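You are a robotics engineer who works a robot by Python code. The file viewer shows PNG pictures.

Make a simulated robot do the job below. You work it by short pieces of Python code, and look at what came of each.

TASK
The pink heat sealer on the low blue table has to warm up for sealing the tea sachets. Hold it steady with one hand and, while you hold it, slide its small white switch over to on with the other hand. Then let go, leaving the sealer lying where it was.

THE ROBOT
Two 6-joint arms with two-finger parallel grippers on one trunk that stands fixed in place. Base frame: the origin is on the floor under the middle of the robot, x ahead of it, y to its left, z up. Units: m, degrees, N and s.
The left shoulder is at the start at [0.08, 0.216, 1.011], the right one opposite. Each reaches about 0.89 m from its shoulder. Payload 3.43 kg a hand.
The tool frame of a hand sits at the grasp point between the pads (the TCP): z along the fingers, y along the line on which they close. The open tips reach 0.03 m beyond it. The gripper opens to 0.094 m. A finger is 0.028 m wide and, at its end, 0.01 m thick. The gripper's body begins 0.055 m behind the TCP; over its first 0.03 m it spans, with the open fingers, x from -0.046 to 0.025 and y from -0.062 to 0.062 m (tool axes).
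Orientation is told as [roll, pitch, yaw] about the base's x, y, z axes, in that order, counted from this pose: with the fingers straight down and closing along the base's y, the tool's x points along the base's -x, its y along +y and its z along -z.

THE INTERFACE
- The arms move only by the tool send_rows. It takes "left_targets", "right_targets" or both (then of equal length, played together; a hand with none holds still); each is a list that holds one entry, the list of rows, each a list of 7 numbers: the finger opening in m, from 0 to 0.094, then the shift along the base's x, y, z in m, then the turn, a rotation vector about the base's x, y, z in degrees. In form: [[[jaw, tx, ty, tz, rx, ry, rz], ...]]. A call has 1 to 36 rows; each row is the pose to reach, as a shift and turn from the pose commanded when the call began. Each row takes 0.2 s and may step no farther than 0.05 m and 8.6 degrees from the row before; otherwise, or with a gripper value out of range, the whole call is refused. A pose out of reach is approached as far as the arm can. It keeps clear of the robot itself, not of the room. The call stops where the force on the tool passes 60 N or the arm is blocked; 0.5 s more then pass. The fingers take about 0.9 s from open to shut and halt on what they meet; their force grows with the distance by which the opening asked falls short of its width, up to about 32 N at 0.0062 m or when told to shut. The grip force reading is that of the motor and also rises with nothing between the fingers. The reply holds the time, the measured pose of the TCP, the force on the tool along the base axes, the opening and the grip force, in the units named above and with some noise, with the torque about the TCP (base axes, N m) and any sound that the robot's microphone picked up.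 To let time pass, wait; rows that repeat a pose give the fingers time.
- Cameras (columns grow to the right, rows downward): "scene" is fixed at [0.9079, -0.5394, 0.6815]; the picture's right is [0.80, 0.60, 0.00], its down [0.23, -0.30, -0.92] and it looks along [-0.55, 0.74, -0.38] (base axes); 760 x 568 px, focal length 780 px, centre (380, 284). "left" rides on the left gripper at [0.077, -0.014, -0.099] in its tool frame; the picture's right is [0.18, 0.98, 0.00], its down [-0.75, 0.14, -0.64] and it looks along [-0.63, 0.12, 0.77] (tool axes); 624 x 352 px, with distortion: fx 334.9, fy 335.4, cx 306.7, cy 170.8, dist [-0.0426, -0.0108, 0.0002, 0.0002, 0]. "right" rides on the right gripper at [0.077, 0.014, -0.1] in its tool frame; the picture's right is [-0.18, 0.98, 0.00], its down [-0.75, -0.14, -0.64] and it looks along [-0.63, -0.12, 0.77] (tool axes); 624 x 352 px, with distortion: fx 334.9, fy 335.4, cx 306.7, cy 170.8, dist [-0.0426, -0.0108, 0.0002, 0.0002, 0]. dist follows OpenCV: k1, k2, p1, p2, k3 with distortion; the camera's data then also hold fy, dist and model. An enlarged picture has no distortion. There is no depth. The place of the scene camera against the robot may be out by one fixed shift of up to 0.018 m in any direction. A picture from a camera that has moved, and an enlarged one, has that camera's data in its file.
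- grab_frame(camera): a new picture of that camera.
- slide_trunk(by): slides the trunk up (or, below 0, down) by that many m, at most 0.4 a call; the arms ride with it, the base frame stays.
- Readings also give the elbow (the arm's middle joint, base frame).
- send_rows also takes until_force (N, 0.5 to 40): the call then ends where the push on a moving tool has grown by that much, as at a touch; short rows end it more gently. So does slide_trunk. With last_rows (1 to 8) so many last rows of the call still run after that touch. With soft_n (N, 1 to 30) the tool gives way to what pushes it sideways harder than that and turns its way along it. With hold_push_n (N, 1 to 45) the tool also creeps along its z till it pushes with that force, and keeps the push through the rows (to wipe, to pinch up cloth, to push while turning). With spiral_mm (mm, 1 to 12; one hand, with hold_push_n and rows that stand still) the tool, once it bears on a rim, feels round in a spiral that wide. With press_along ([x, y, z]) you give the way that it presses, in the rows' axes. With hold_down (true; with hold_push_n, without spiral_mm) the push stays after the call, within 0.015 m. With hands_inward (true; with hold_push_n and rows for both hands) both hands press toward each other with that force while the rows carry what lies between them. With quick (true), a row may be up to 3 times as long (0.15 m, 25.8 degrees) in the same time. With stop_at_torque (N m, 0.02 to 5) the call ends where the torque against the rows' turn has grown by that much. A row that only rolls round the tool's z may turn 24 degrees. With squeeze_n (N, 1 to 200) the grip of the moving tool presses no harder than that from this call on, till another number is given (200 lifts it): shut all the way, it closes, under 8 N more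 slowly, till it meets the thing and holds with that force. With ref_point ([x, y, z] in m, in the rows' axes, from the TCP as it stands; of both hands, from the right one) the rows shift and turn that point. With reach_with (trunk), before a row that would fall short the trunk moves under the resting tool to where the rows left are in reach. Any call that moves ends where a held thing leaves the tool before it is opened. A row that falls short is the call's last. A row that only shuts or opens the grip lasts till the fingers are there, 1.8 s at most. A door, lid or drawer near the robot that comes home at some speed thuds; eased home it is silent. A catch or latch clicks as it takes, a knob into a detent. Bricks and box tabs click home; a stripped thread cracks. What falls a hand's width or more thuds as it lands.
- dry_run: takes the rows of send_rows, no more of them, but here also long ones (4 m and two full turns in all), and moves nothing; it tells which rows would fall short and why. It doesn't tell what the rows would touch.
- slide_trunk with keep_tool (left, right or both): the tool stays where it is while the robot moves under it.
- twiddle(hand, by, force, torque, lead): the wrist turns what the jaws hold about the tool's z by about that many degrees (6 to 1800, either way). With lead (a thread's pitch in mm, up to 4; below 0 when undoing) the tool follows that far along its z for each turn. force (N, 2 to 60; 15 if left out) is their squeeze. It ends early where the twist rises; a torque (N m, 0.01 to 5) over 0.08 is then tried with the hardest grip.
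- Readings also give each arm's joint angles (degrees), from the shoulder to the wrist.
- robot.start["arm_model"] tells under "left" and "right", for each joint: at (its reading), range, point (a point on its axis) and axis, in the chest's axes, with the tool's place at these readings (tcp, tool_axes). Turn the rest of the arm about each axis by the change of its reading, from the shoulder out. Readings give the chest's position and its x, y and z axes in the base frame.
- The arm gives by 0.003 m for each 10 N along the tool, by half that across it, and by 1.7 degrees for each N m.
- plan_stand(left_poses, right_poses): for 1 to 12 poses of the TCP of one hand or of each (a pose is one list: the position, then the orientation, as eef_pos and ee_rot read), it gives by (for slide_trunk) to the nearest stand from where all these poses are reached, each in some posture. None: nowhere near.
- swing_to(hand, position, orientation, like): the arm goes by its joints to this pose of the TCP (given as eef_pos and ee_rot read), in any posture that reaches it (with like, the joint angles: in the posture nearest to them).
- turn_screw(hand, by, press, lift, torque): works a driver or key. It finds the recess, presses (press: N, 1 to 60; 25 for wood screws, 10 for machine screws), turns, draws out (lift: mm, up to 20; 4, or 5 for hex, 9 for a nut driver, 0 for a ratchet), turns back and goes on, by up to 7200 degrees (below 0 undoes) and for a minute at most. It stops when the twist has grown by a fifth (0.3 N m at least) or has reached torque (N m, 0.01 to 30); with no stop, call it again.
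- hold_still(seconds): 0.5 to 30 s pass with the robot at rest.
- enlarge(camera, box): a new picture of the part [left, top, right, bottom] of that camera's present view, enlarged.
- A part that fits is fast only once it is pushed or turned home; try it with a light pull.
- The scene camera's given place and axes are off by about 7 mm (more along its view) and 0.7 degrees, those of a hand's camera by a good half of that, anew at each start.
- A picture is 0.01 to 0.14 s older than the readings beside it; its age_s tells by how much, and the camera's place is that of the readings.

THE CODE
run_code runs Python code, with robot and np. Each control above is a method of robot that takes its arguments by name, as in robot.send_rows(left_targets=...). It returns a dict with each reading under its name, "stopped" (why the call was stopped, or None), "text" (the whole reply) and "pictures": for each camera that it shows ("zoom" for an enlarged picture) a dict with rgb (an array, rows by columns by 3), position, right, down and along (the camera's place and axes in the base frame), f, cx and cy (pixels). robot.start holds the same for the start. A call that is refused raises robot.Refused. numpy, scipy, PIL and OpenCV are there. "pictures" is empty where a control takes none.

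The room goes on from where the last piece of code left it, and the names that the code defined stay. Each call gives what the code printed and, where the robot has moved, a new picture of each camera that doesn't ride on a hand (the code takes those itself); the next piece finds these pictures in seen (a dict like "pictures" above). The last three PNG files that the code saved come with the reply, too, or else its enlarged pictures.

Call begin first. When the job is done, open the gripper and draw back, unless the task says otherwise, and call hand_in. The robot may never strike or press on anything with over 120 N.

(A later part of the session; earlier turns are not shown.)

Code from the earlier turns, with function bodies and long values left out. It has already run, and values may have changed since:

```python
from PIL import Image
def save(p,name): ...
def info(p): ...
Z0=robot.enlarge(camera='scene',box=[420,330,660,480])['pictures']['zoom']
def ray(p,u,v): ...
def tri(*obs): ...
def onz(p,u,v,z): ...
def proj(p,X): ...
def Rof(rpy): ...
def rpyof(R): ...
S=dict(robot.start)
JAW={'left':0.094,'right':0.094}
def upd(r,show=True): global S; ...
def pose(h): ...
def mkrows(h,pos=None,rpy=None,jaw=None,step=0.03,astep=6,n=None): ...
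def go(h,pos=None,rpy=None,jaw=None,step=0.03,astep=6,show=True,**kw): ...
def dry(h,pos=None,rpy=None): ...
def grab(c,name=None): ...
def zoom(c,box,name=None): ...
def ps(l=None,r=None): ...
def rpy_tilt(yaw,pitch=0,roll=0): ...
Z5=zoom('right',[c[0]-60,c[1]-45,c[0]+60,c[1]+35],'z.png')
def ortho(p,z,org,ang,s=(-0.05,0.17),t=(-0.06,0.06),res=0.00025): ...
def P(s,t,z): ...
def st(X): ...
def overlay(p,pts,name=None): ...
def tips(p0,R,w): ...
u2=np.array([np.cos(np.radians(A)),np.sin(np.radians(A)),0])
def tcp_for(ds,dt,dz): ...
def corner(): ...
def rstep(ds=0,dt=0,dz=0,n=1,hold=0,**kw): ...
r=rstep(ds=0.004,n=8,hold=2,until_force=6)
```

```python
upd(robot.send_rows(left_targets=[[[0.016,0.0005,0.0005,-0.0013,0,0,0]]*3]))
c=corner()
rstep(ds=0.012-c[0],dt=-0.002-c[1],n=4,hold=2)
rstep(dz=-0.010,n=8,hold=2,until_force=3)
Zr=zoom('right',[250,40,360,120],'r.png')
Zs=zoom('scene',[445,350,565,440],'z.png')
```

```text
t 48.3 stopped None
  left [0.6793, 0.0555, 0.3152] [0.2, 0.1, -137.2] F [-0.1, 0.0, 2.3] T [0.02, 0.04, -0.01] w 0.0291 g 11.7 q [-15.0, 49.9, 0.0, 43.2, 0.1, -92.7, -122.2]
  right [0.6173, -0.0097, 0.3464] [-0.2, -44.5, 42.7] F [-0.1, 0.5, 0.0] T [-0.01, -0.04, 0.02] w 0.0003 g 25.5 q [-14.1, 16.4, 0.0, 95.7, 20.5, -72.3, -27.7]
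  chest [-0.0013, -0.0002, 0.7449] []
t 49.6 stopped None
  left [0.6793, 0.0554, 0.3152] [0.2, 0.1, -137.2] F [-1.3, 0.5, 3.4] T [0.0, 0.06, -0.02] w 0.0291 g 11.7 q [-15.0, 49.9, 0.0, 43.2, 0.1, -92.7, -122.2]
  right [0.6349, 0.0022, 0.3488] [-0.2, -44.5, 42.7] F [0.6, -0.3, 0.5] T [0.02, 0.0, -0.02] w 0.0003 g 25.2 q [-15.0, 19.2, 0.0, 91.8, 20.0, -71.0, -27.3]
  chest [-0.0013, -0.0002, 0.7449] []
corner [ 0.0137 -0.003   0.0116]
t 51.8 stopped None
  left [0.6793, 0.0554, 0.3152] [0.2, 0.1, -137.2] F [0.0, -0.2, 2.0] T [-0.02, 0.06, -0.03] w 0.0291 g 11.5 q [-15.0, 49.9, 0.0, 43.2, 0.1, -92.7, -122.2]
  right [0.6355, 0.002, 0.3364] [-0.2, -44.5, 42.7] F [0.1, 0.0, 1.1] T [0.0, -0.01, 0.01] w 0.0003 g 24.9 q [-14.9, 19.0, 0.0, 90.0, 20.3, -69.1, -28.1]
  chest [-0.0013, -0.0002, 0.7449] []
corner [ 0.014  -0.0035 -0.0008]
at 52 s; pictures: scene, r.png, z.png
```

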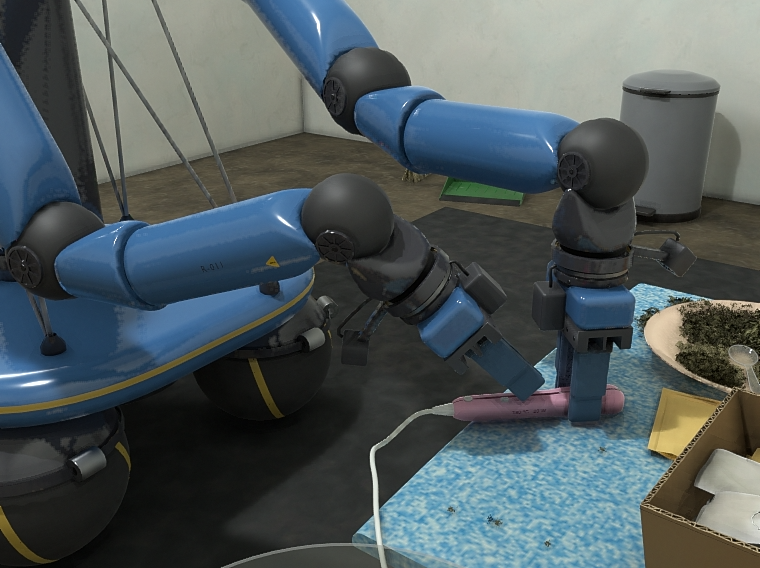

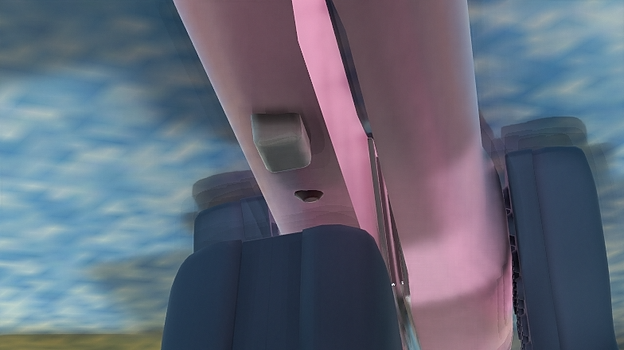

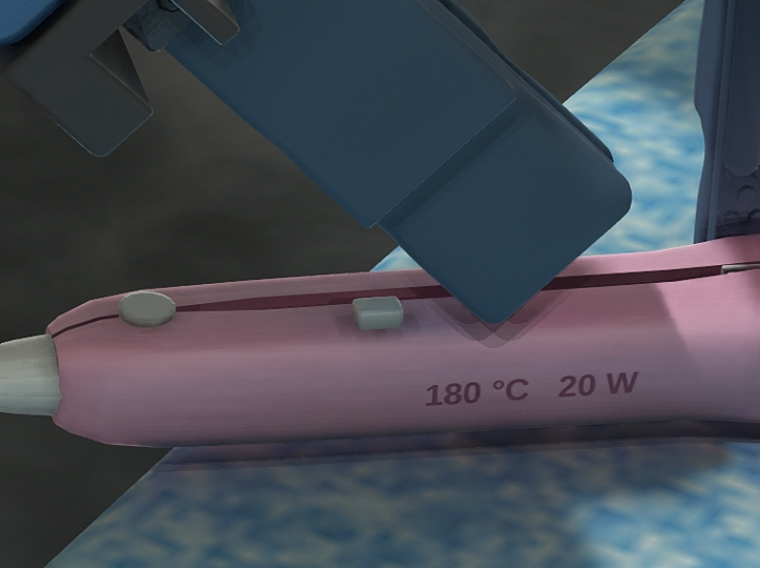

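```python
rstep(ds=-0.005,dt=0.001,n=4,hold=2)
c=corner()
rstep(dz=-0.0048-c[2],n=6,hold=2,until_force=3)
Zs=zoom('scene',[445,350,565,440],'z0.png')
for i in range(5):
    r=rstep(ds=-0.0018,n=3,hold=3)
    F=np.array(S['right_force']);print('   along',round(F@u2,1),'z',F[2])
    if np.linalg.norm(F)>6.5 or r.get('heard'): break
Zr=zoom('right',[250,40,360,120],'r.png')
Zs=zoom('scene',[445,350,565,440],'z.png')
```

```text
t 53.1 stopped None
  left [0.6793, 0.0554, 0.3152] [0.2, 0.1, -137.2] F [-0.7, 0.1, 3.2] T [0.01, 0.09, -0.01] w 0.0291 g 12.2 q [-15.0, 49.9, 0.0, 43.2, 0.1, -92.7, -122.2]
  right [0.6305, -0.0008, 0.3373] [-0.2, -44.5, 42.7] F [-1.2, 0.4, -0.5] T [0.03, 0.0, 0.03] w 0.0003 g 24.8 q [-14.8, 18.2, 0.0, 91.2, 20.3, -69.6, -28.0]
  chest [-0.0013, -0.0002, 0.7449] []
corner [ 0.0084 -0.0022  0.0001]
t 54.9 stopped None
  left [0.6794, 0.0554, 0.3153] [0.2, 0.2, -137.1] F [0.3, 1.1, 2.6] T [0.06, 0.02, 0.02] w 0.0291 g 11.8 q [-15.0, 49.8, 0.0, 43.2, 0.0, -92.7, -122.1]
  right [0.631, -0.0026, 0.332] [-0.2, -44.7, 42.8] F [-0.2, -0.4, 2.1] T [0.05, -0.04, 0.0] w 0.0003 g 25.5 q [-14.7, 18.0, 0.0, 90.7, 20.6, -68.9, -28.4]
  chest [-0.0015, -0.0002, 0.745] []
corner [ 0.0077 -0.0038 -0.0052]
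t 56.2 stopped None
  left [0.6791, 0.0554, 0.3153] [0.4, 0.2, -137.2] F [1.3, -1.2, 3.5] T [0.03, -0.02, 0.05] w 0.0291 g 11.6 q [-15.0, 49.6, 0.0, 43.6, 0.1, -92.8, -122.2]
  right [0.63, -0.0023, 0.3323] [-0.2, -44.8, 42.8] F [0.2, 2.1, 1.9] T [0.06, -0.03, 0.0] w 0.0003 g 25.3 q [-14.7, 17.8, 0.0, 91.0, 20.7, -68.8, -28.5]
  chest [-0.0014, -0.0002, 0.7449] []
corner [ 0.0072 -0.0029 -0.0049]
   along 1.6 z 1.9
t 57.5 stopped None
  left [0.6788, 0.0554, 0.3153] [0.4, 0.2, -137.3] F [-0.4, -1.8, 3.2] T [-0.02, -0.01, 0.0] w 0.0291 g 11.9 q [-15.0, 49.6, 0.0, 43.7, 0.1, -92.8, -122.2]
  right [0.6275, -0.0029, 0.3325] [-0.2, -44.8, 42.8] F [0.8, 2.1, 3.5] T [0.06, -0.05, 0.01] w 0.0003 g 25.3 q [-14.6, 17.4, 0.0, 91.5, 20.7, -68.9, -28.5]
  chest [-0.0015, -0.0003, 0.7449] []
corner [ 0.005  -0.0017 -0.0047]
   along 2.0 z 3.5
t 58.8 stopped None
  left [0.6793, 0.0545, 0.3143] [0.4, 0.2, -137.3] F [-0.7, -1.8, 3.0] T [0.01, -0.01, 0.02] w 0.0291 g 12.0 q [-15.0, 49.6, 0.0, 43.7, 0.1, -92.8, -122.2]
  right [0.6273, -0.0049, 0.3311] [-0.3, -44.8, 42.8] F [1.4, 0.2, 3.5] T [0.03, -0.07, -0.01] w 0.0003 g 25.4 q [-14.5, 17.2, 0.0, 91.8, 20.7, -69.1, -28.5]
  chest [-0.0015, -0.0003, 0.7449] []
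corner [ 0.0035 -0.0031 -0.0061]
   along 1.2 z 3.5
t 60.1 stopped None
  left [0.6793, 0.0545, 0.3143] [0.4, 0.2, -137.2] F [0.3, -2.4, 2.6] T [0.03, 0.02, 0.06] w 0.0291 g 11.7 q [-15.0, 49.6, 0.0, 43.6, 0.1, -92.8, -122.1]
  right [0.6254, -0.0066, 0.3323] [-0.2, -44.8, 42.8] F [0.2, 0.7, 4.1] T [0.05, -0.06, 0.02] w 0.0003 g 24.7 q [-14.3, 17.0, 0.0, 92.2, 20.8, -69.3, -28.7]
  chest [-0.0016, -0.0003, 0.7449] []
corner [ 0.0009 -0.003  -0.0049]
   along 0.6 z 4.1
t 61.4 stopped None
  left [0.6793, 0.0546, 0.3143] [0.4, 0.2, -137.2] F [-0.3, -2.4, 3.9] T [0.03, -0.04, 0.01] w 0.0291 g 11.8 q [-15.0, 49.6, 0.0, 43.7, 0.1, -92.9, -122.1]
  right [0.6248, -0.0083, 0.3329] [-0.2, -44.8, 42.8] F [0.6, 0.6, 2.9] T [0.07, -0.04, -0.02] w 0.0003 g 25.6 q [-14.2, 16.7, 0.0, 92.5, 20.9, -69.4, -28.7]
  chest [-0.0015, -0.0003, 0.7449] [('heard', 'click')]
corner [-0.0007 -0.0038 -0.0043]
   along 0.8 z 2.9
at 61 s; pictures: scene, z0.png, r.png, z.png
```

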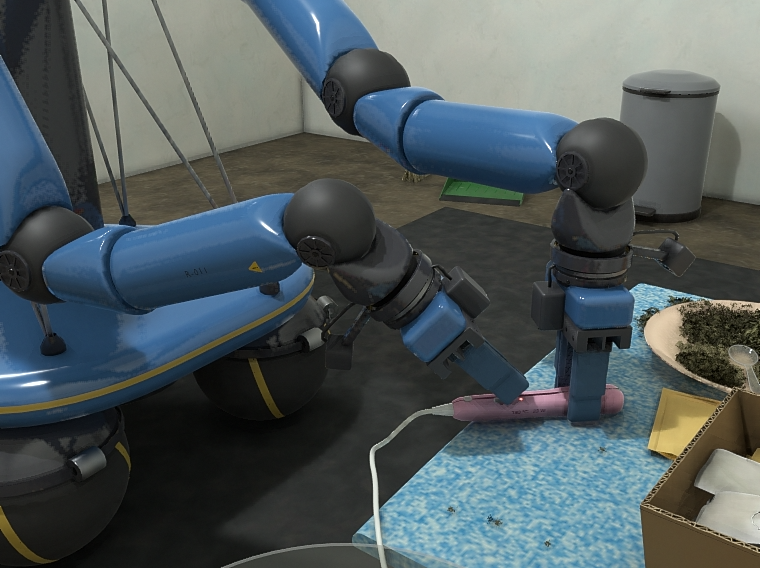

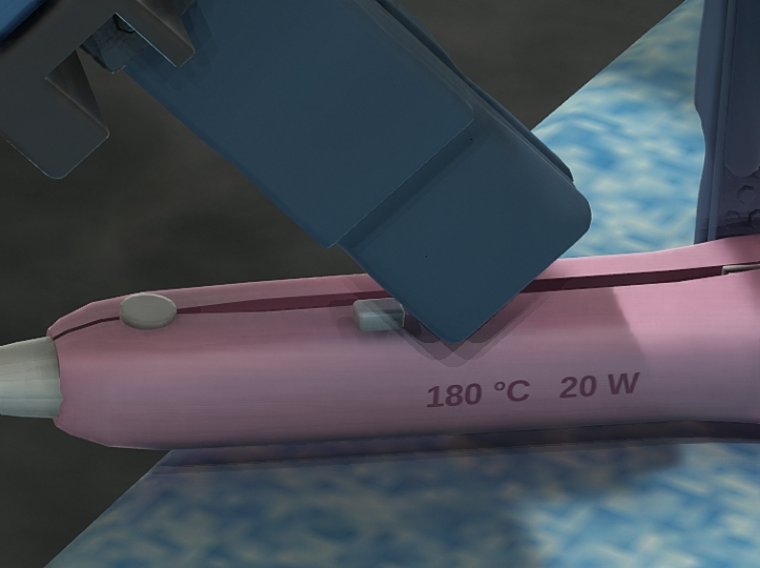

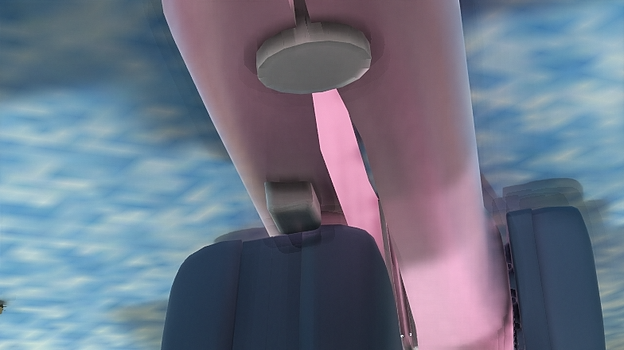

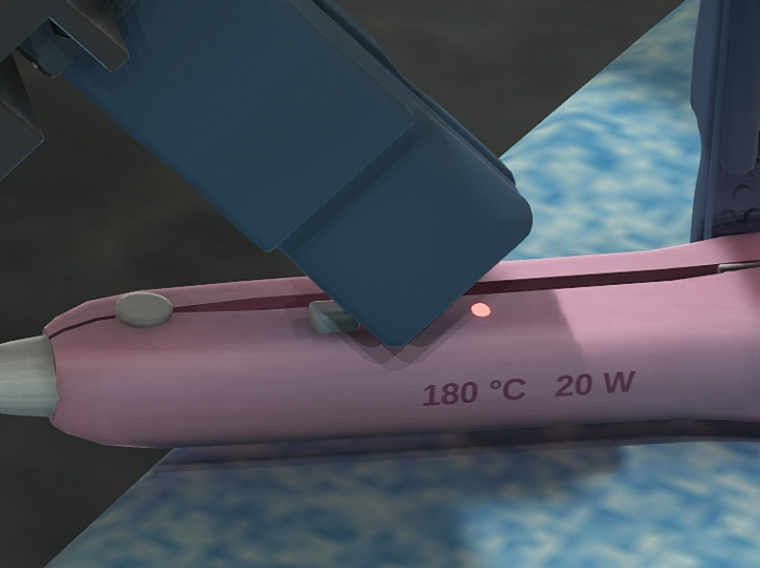

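```python
rstep(ds=-0.0015,n=3,hold=3)
Zs=zoom('scene',[445,350,565,440],'z0.png')
rstep(ds=0.002,dz=0.006,n=3)
rstep(dz=0.03,n=3)
rstep(ds=-0.06,dt=-0.03,dz=0.05,n=4)
Zs=zoom('scene',[445,350,565,440],'z.png')
```

```text
t 62.7 stopped None
  left [0.6793, 0.0546, 0.3143] [0.4, 0.2, -137.2] F [-0.5, -2.3, 4.0] T [-0.01, 0.02, 0.06] w 0.0291 g 11.3 q [-15.0, 49.6, 0.0, 43.7, 0.1, -92.9, -122.1]
  right [0.6245, -0.0085, 0.3319] [-0.2, -44.8, 42.8] F [1.7, 2.1, 2.9] T [0.07, -0.03, -0.03] w 0.0003 g 25.1 q [-14.1, 16.5, 0.0, 92.8, 21.0, -69.5, -28.8]
  chest [-0.0015, -0.0002, 0.7449] []
corner [-0.001  -0.0038 -0.0053]
t 63.8 stopped None
  left [0.6794, 0.0549, 0.3142] [0.5, -0.1, -137.2] F [0.4, -0.8, 2.9] T [-0.08, 0.05, 0.05] w 0.0291 g 11.4 q [-14.9, 49.6, 0.0, 43.6, 0.2, -92.9, -122.2]
  right [0.6248, -0.0069, 0.3373] [-0.2, -44.7, 42.7] F [0.4, -1.0, -0.5] T [-0.04, 0.03, -0.02] w 0.0003 g 24.2 q [-14.3, 17.0, 0.0, 93.1, 20.6, -70.4, -28.3]
  chest [-0.0014, -0.0003, 0.7449] []
corner [ 0.0002 -0.0028  0.0001]
t 64.8 stopped None
  left [0.6794, 0.0549, 0.3142] [0.5, -0.1, -137.2] F [-1.3, -0.4, 3.6] T [-0.04, 0.04, -0.02] w 0.0291 g 11.4 q [-14.9, 49.6, 0.0, 43.6, 0.2, -92.9, -122.2]
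  right [0.6248, -0.0063, 0.3681] [-0.2, -44.7, 42.7] F [0.4, 0.7, 0.1] T [-0.01, 0.02, 0.01] w 0.0003 g 25.0 q [-14.4, 18.3, 0.0, 96.7, 20.0, -74.9, -26.4]
  chest [-0.0013, -0.0003, 0.7449] []
corner [ 0.0006 -0.0024  0.0309]
t 66.0 stopped None
  left [0.6794, 0.055, 0.3142] [0.5, -0.1, -137.2] F [-0.4, -1.0, 2.8] T [-0.08, 0.02, 0.0] w 0.0291 g 11.8 q [-14.9, 49.6, 0.0, 43.6, 0.2, -92.9, -122.2]
  right [0.5991, -0.0703, 0.4178] [-0.2, -44.7, 42.7] F [-0.4, 0.4, 0.1] T [0.01, 0.03, 0.01] w 0.0003 g 24.6 q [-6.7, 16.3, 0.0, 109.6, 24.3, -87.5, -28.5]
  chest [-0.0014, -0.0002, 0.7449] []
corner [-0.0617 -0.032   0.0806]
at 66 s; pictures: scene, z0.png, z.png
```

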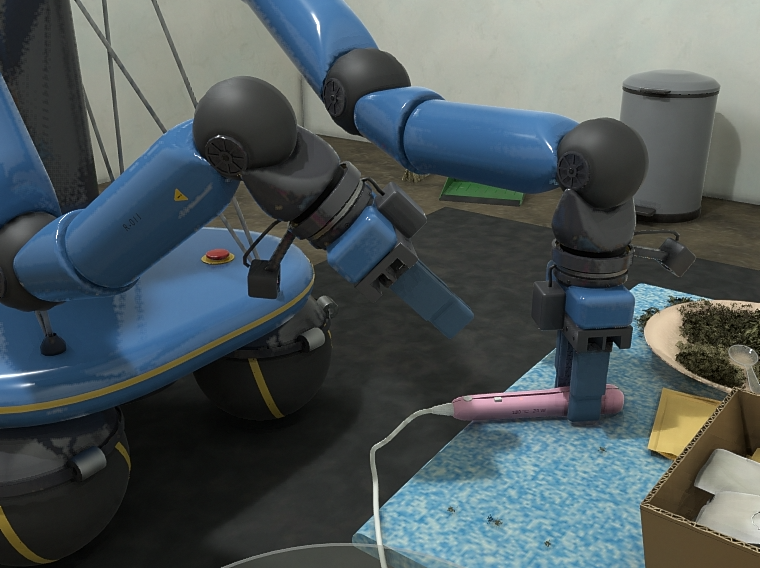

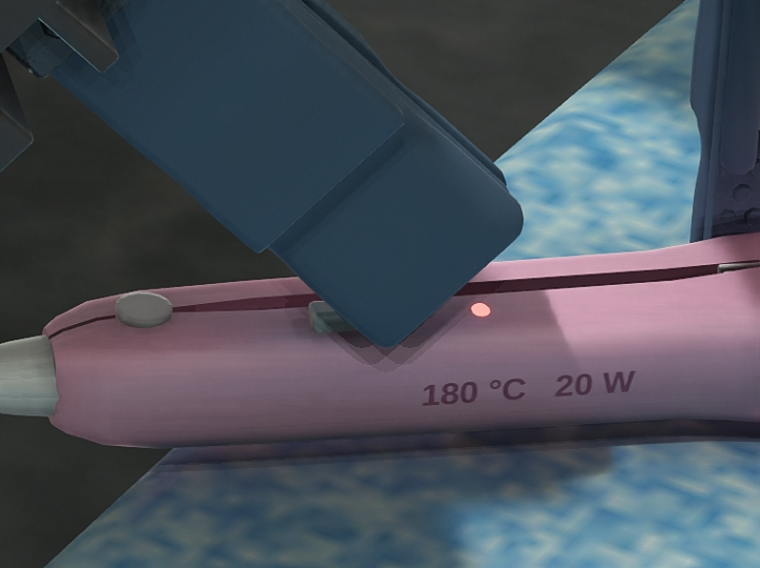

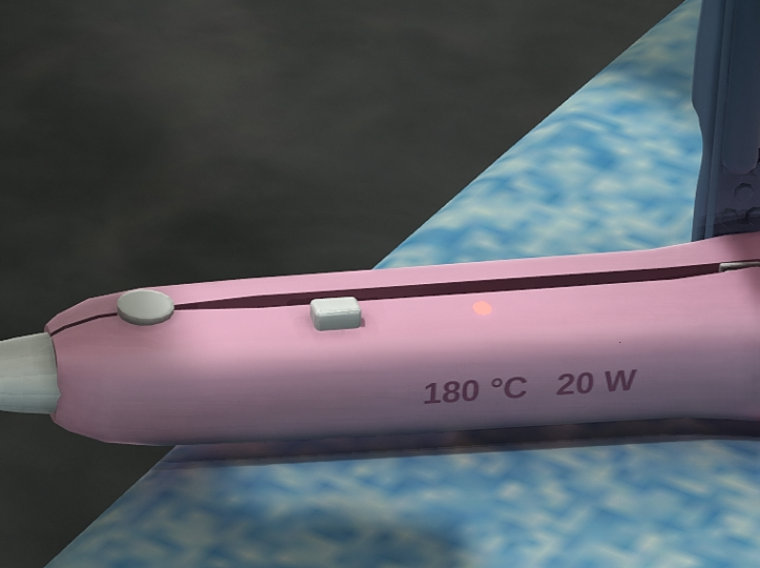

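```python
ws=[0.024,0.028,0.032,0.036,0.040,0.044,0.048,0.052,0.058,0.066,0.070,0.070]
r=upd(robot.send_rows(left_targets=[[[w,0,0,0.0007,0,0,0] for w in ws]]));JAW['left']=0.07
L5=grab('left','l.png')
Zs=zoom('scene',[440,310,660,450],'z.png')
```

```text
t 69.7 stopped None
  left [0.6793, 0.0545, 0.3129] [0.1, 0.2, -137.1] F [0.5, -0.1, 0.5] T [0.0, -0.02, 0.0] w 0.0696 g 0.0 q [-15.0, 50.1, 0.0, 42.6, -0.1, -92.4, -122.1]
  right [0.5994, -0.0701, 0.4173] [-0.2, -44.7, 42.7] F [0.3, 0.8, 1.1] T [0.0, -0.04, -0.01] w 0.0003 g 25.3 q [-6.7, 16.4, 0.0, 109.5, 24.2, -87.4, -28.5]
  chest [-0.0011, -0.0002, 0.7449] [('heard', 'click, click')]
at 70 s; pictures: scene, l.png, z.png
```

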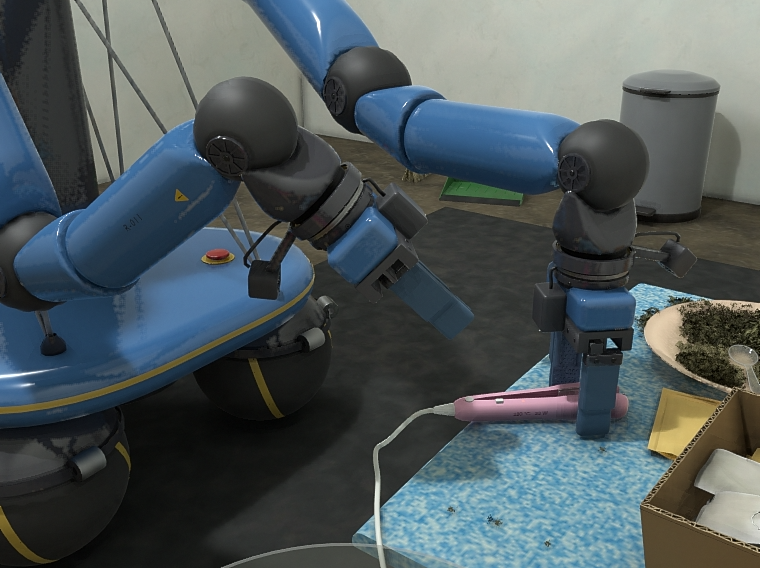

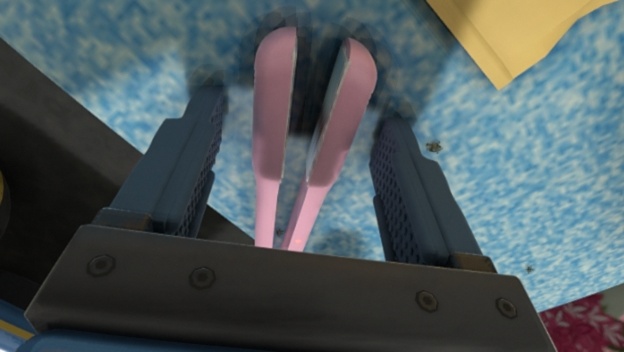

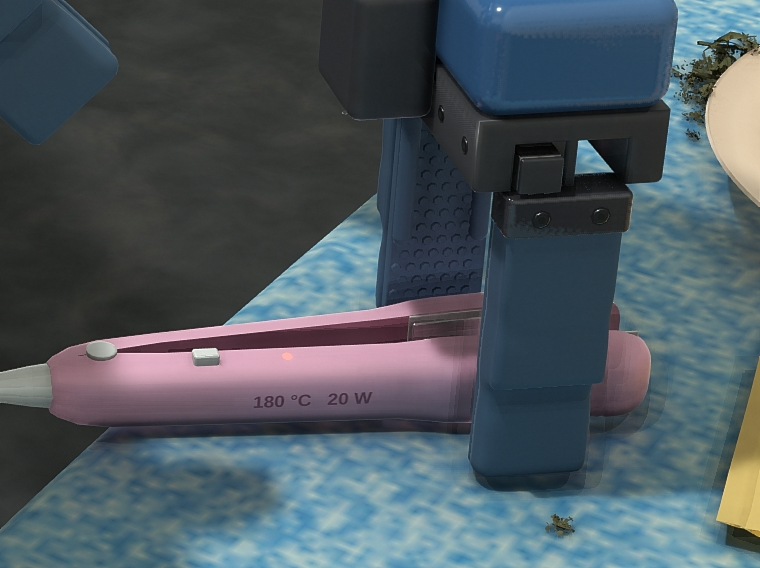

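```python
p=pose('left')[0]
go('left',[p[0],p[1],0.38],step=0.012,show=False)
upd(robot.slide_trunk(by=0.15),False)
go('left',[0.64,0.18,0.53],jaw=0.094,show=False)
go('right',[0.56,-0.18,0.56],jaw=0.094,show=False)
upd(robot.hold_still(seconds=4))
Zf=zoom('scene',[420,330,660,480],'z.png')
Image.fromarray(np.vstack([Z0['rgb'][170:380],Zf['rgb'][170:380]])).save('o.png')
```

```text
t 80.5 stopped None
  left [0.6397, 0.1786, 0.5297] [0.2, 0.1, -137.1] F [-0.1, 0.3, 0.0] T [-0.02, 0.02, 0.02] w 0.0934 g 0.1 q [-3.7, 39.0, 0.0, 76.3, 0.0, -115.0, -133.4]
  right [0.5603, -0.1813, 0.5623] [-0.1, -44.5, 42.6] F [0.6, 0.7, 0.4] T [-0.01, 0.0, 0.0] w 0.0935 g 0.1 q [9.4, 11.1, 0.0, 116.5, 33.6, -95.4, -38.9]
  chest [0.0003, -0.0001, 0.8918] []
at 80 s; pictures: scene, z.png, o.png
```

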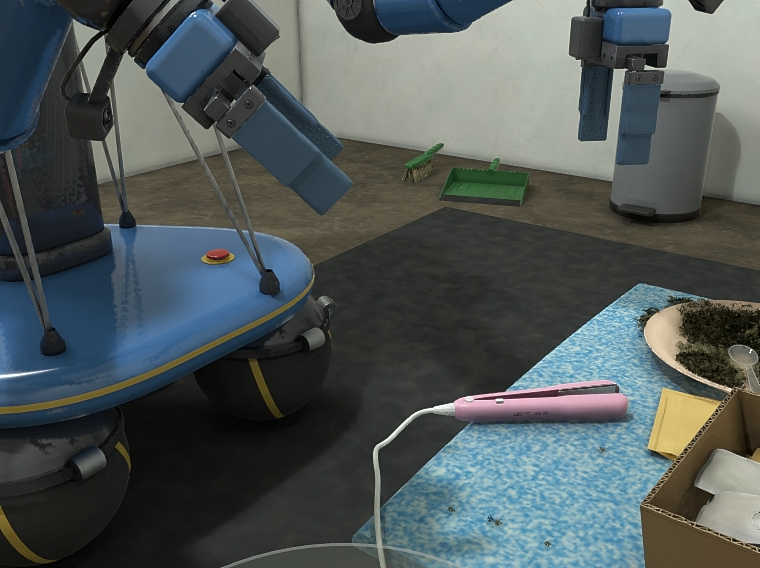

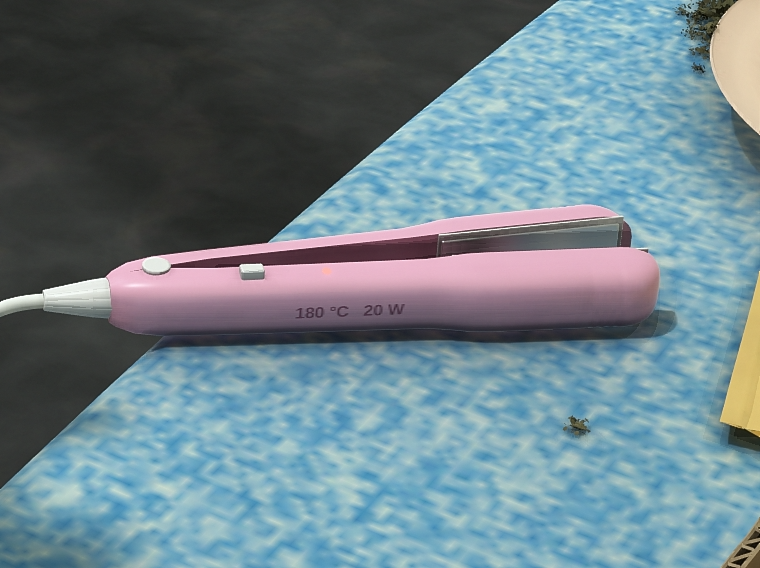

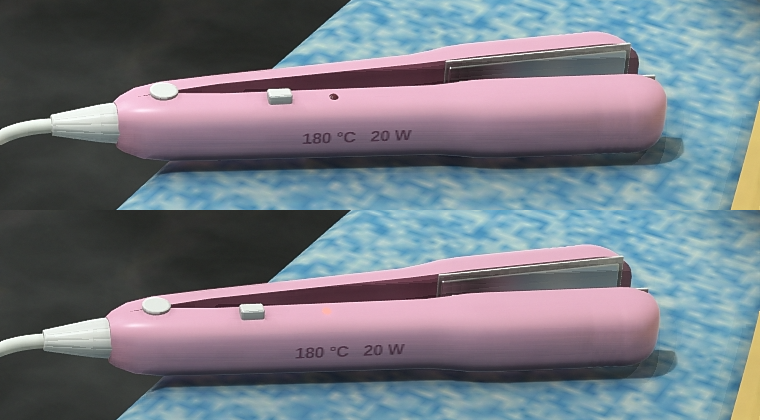

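Request:
hand_in()

```text
Handed in.
```

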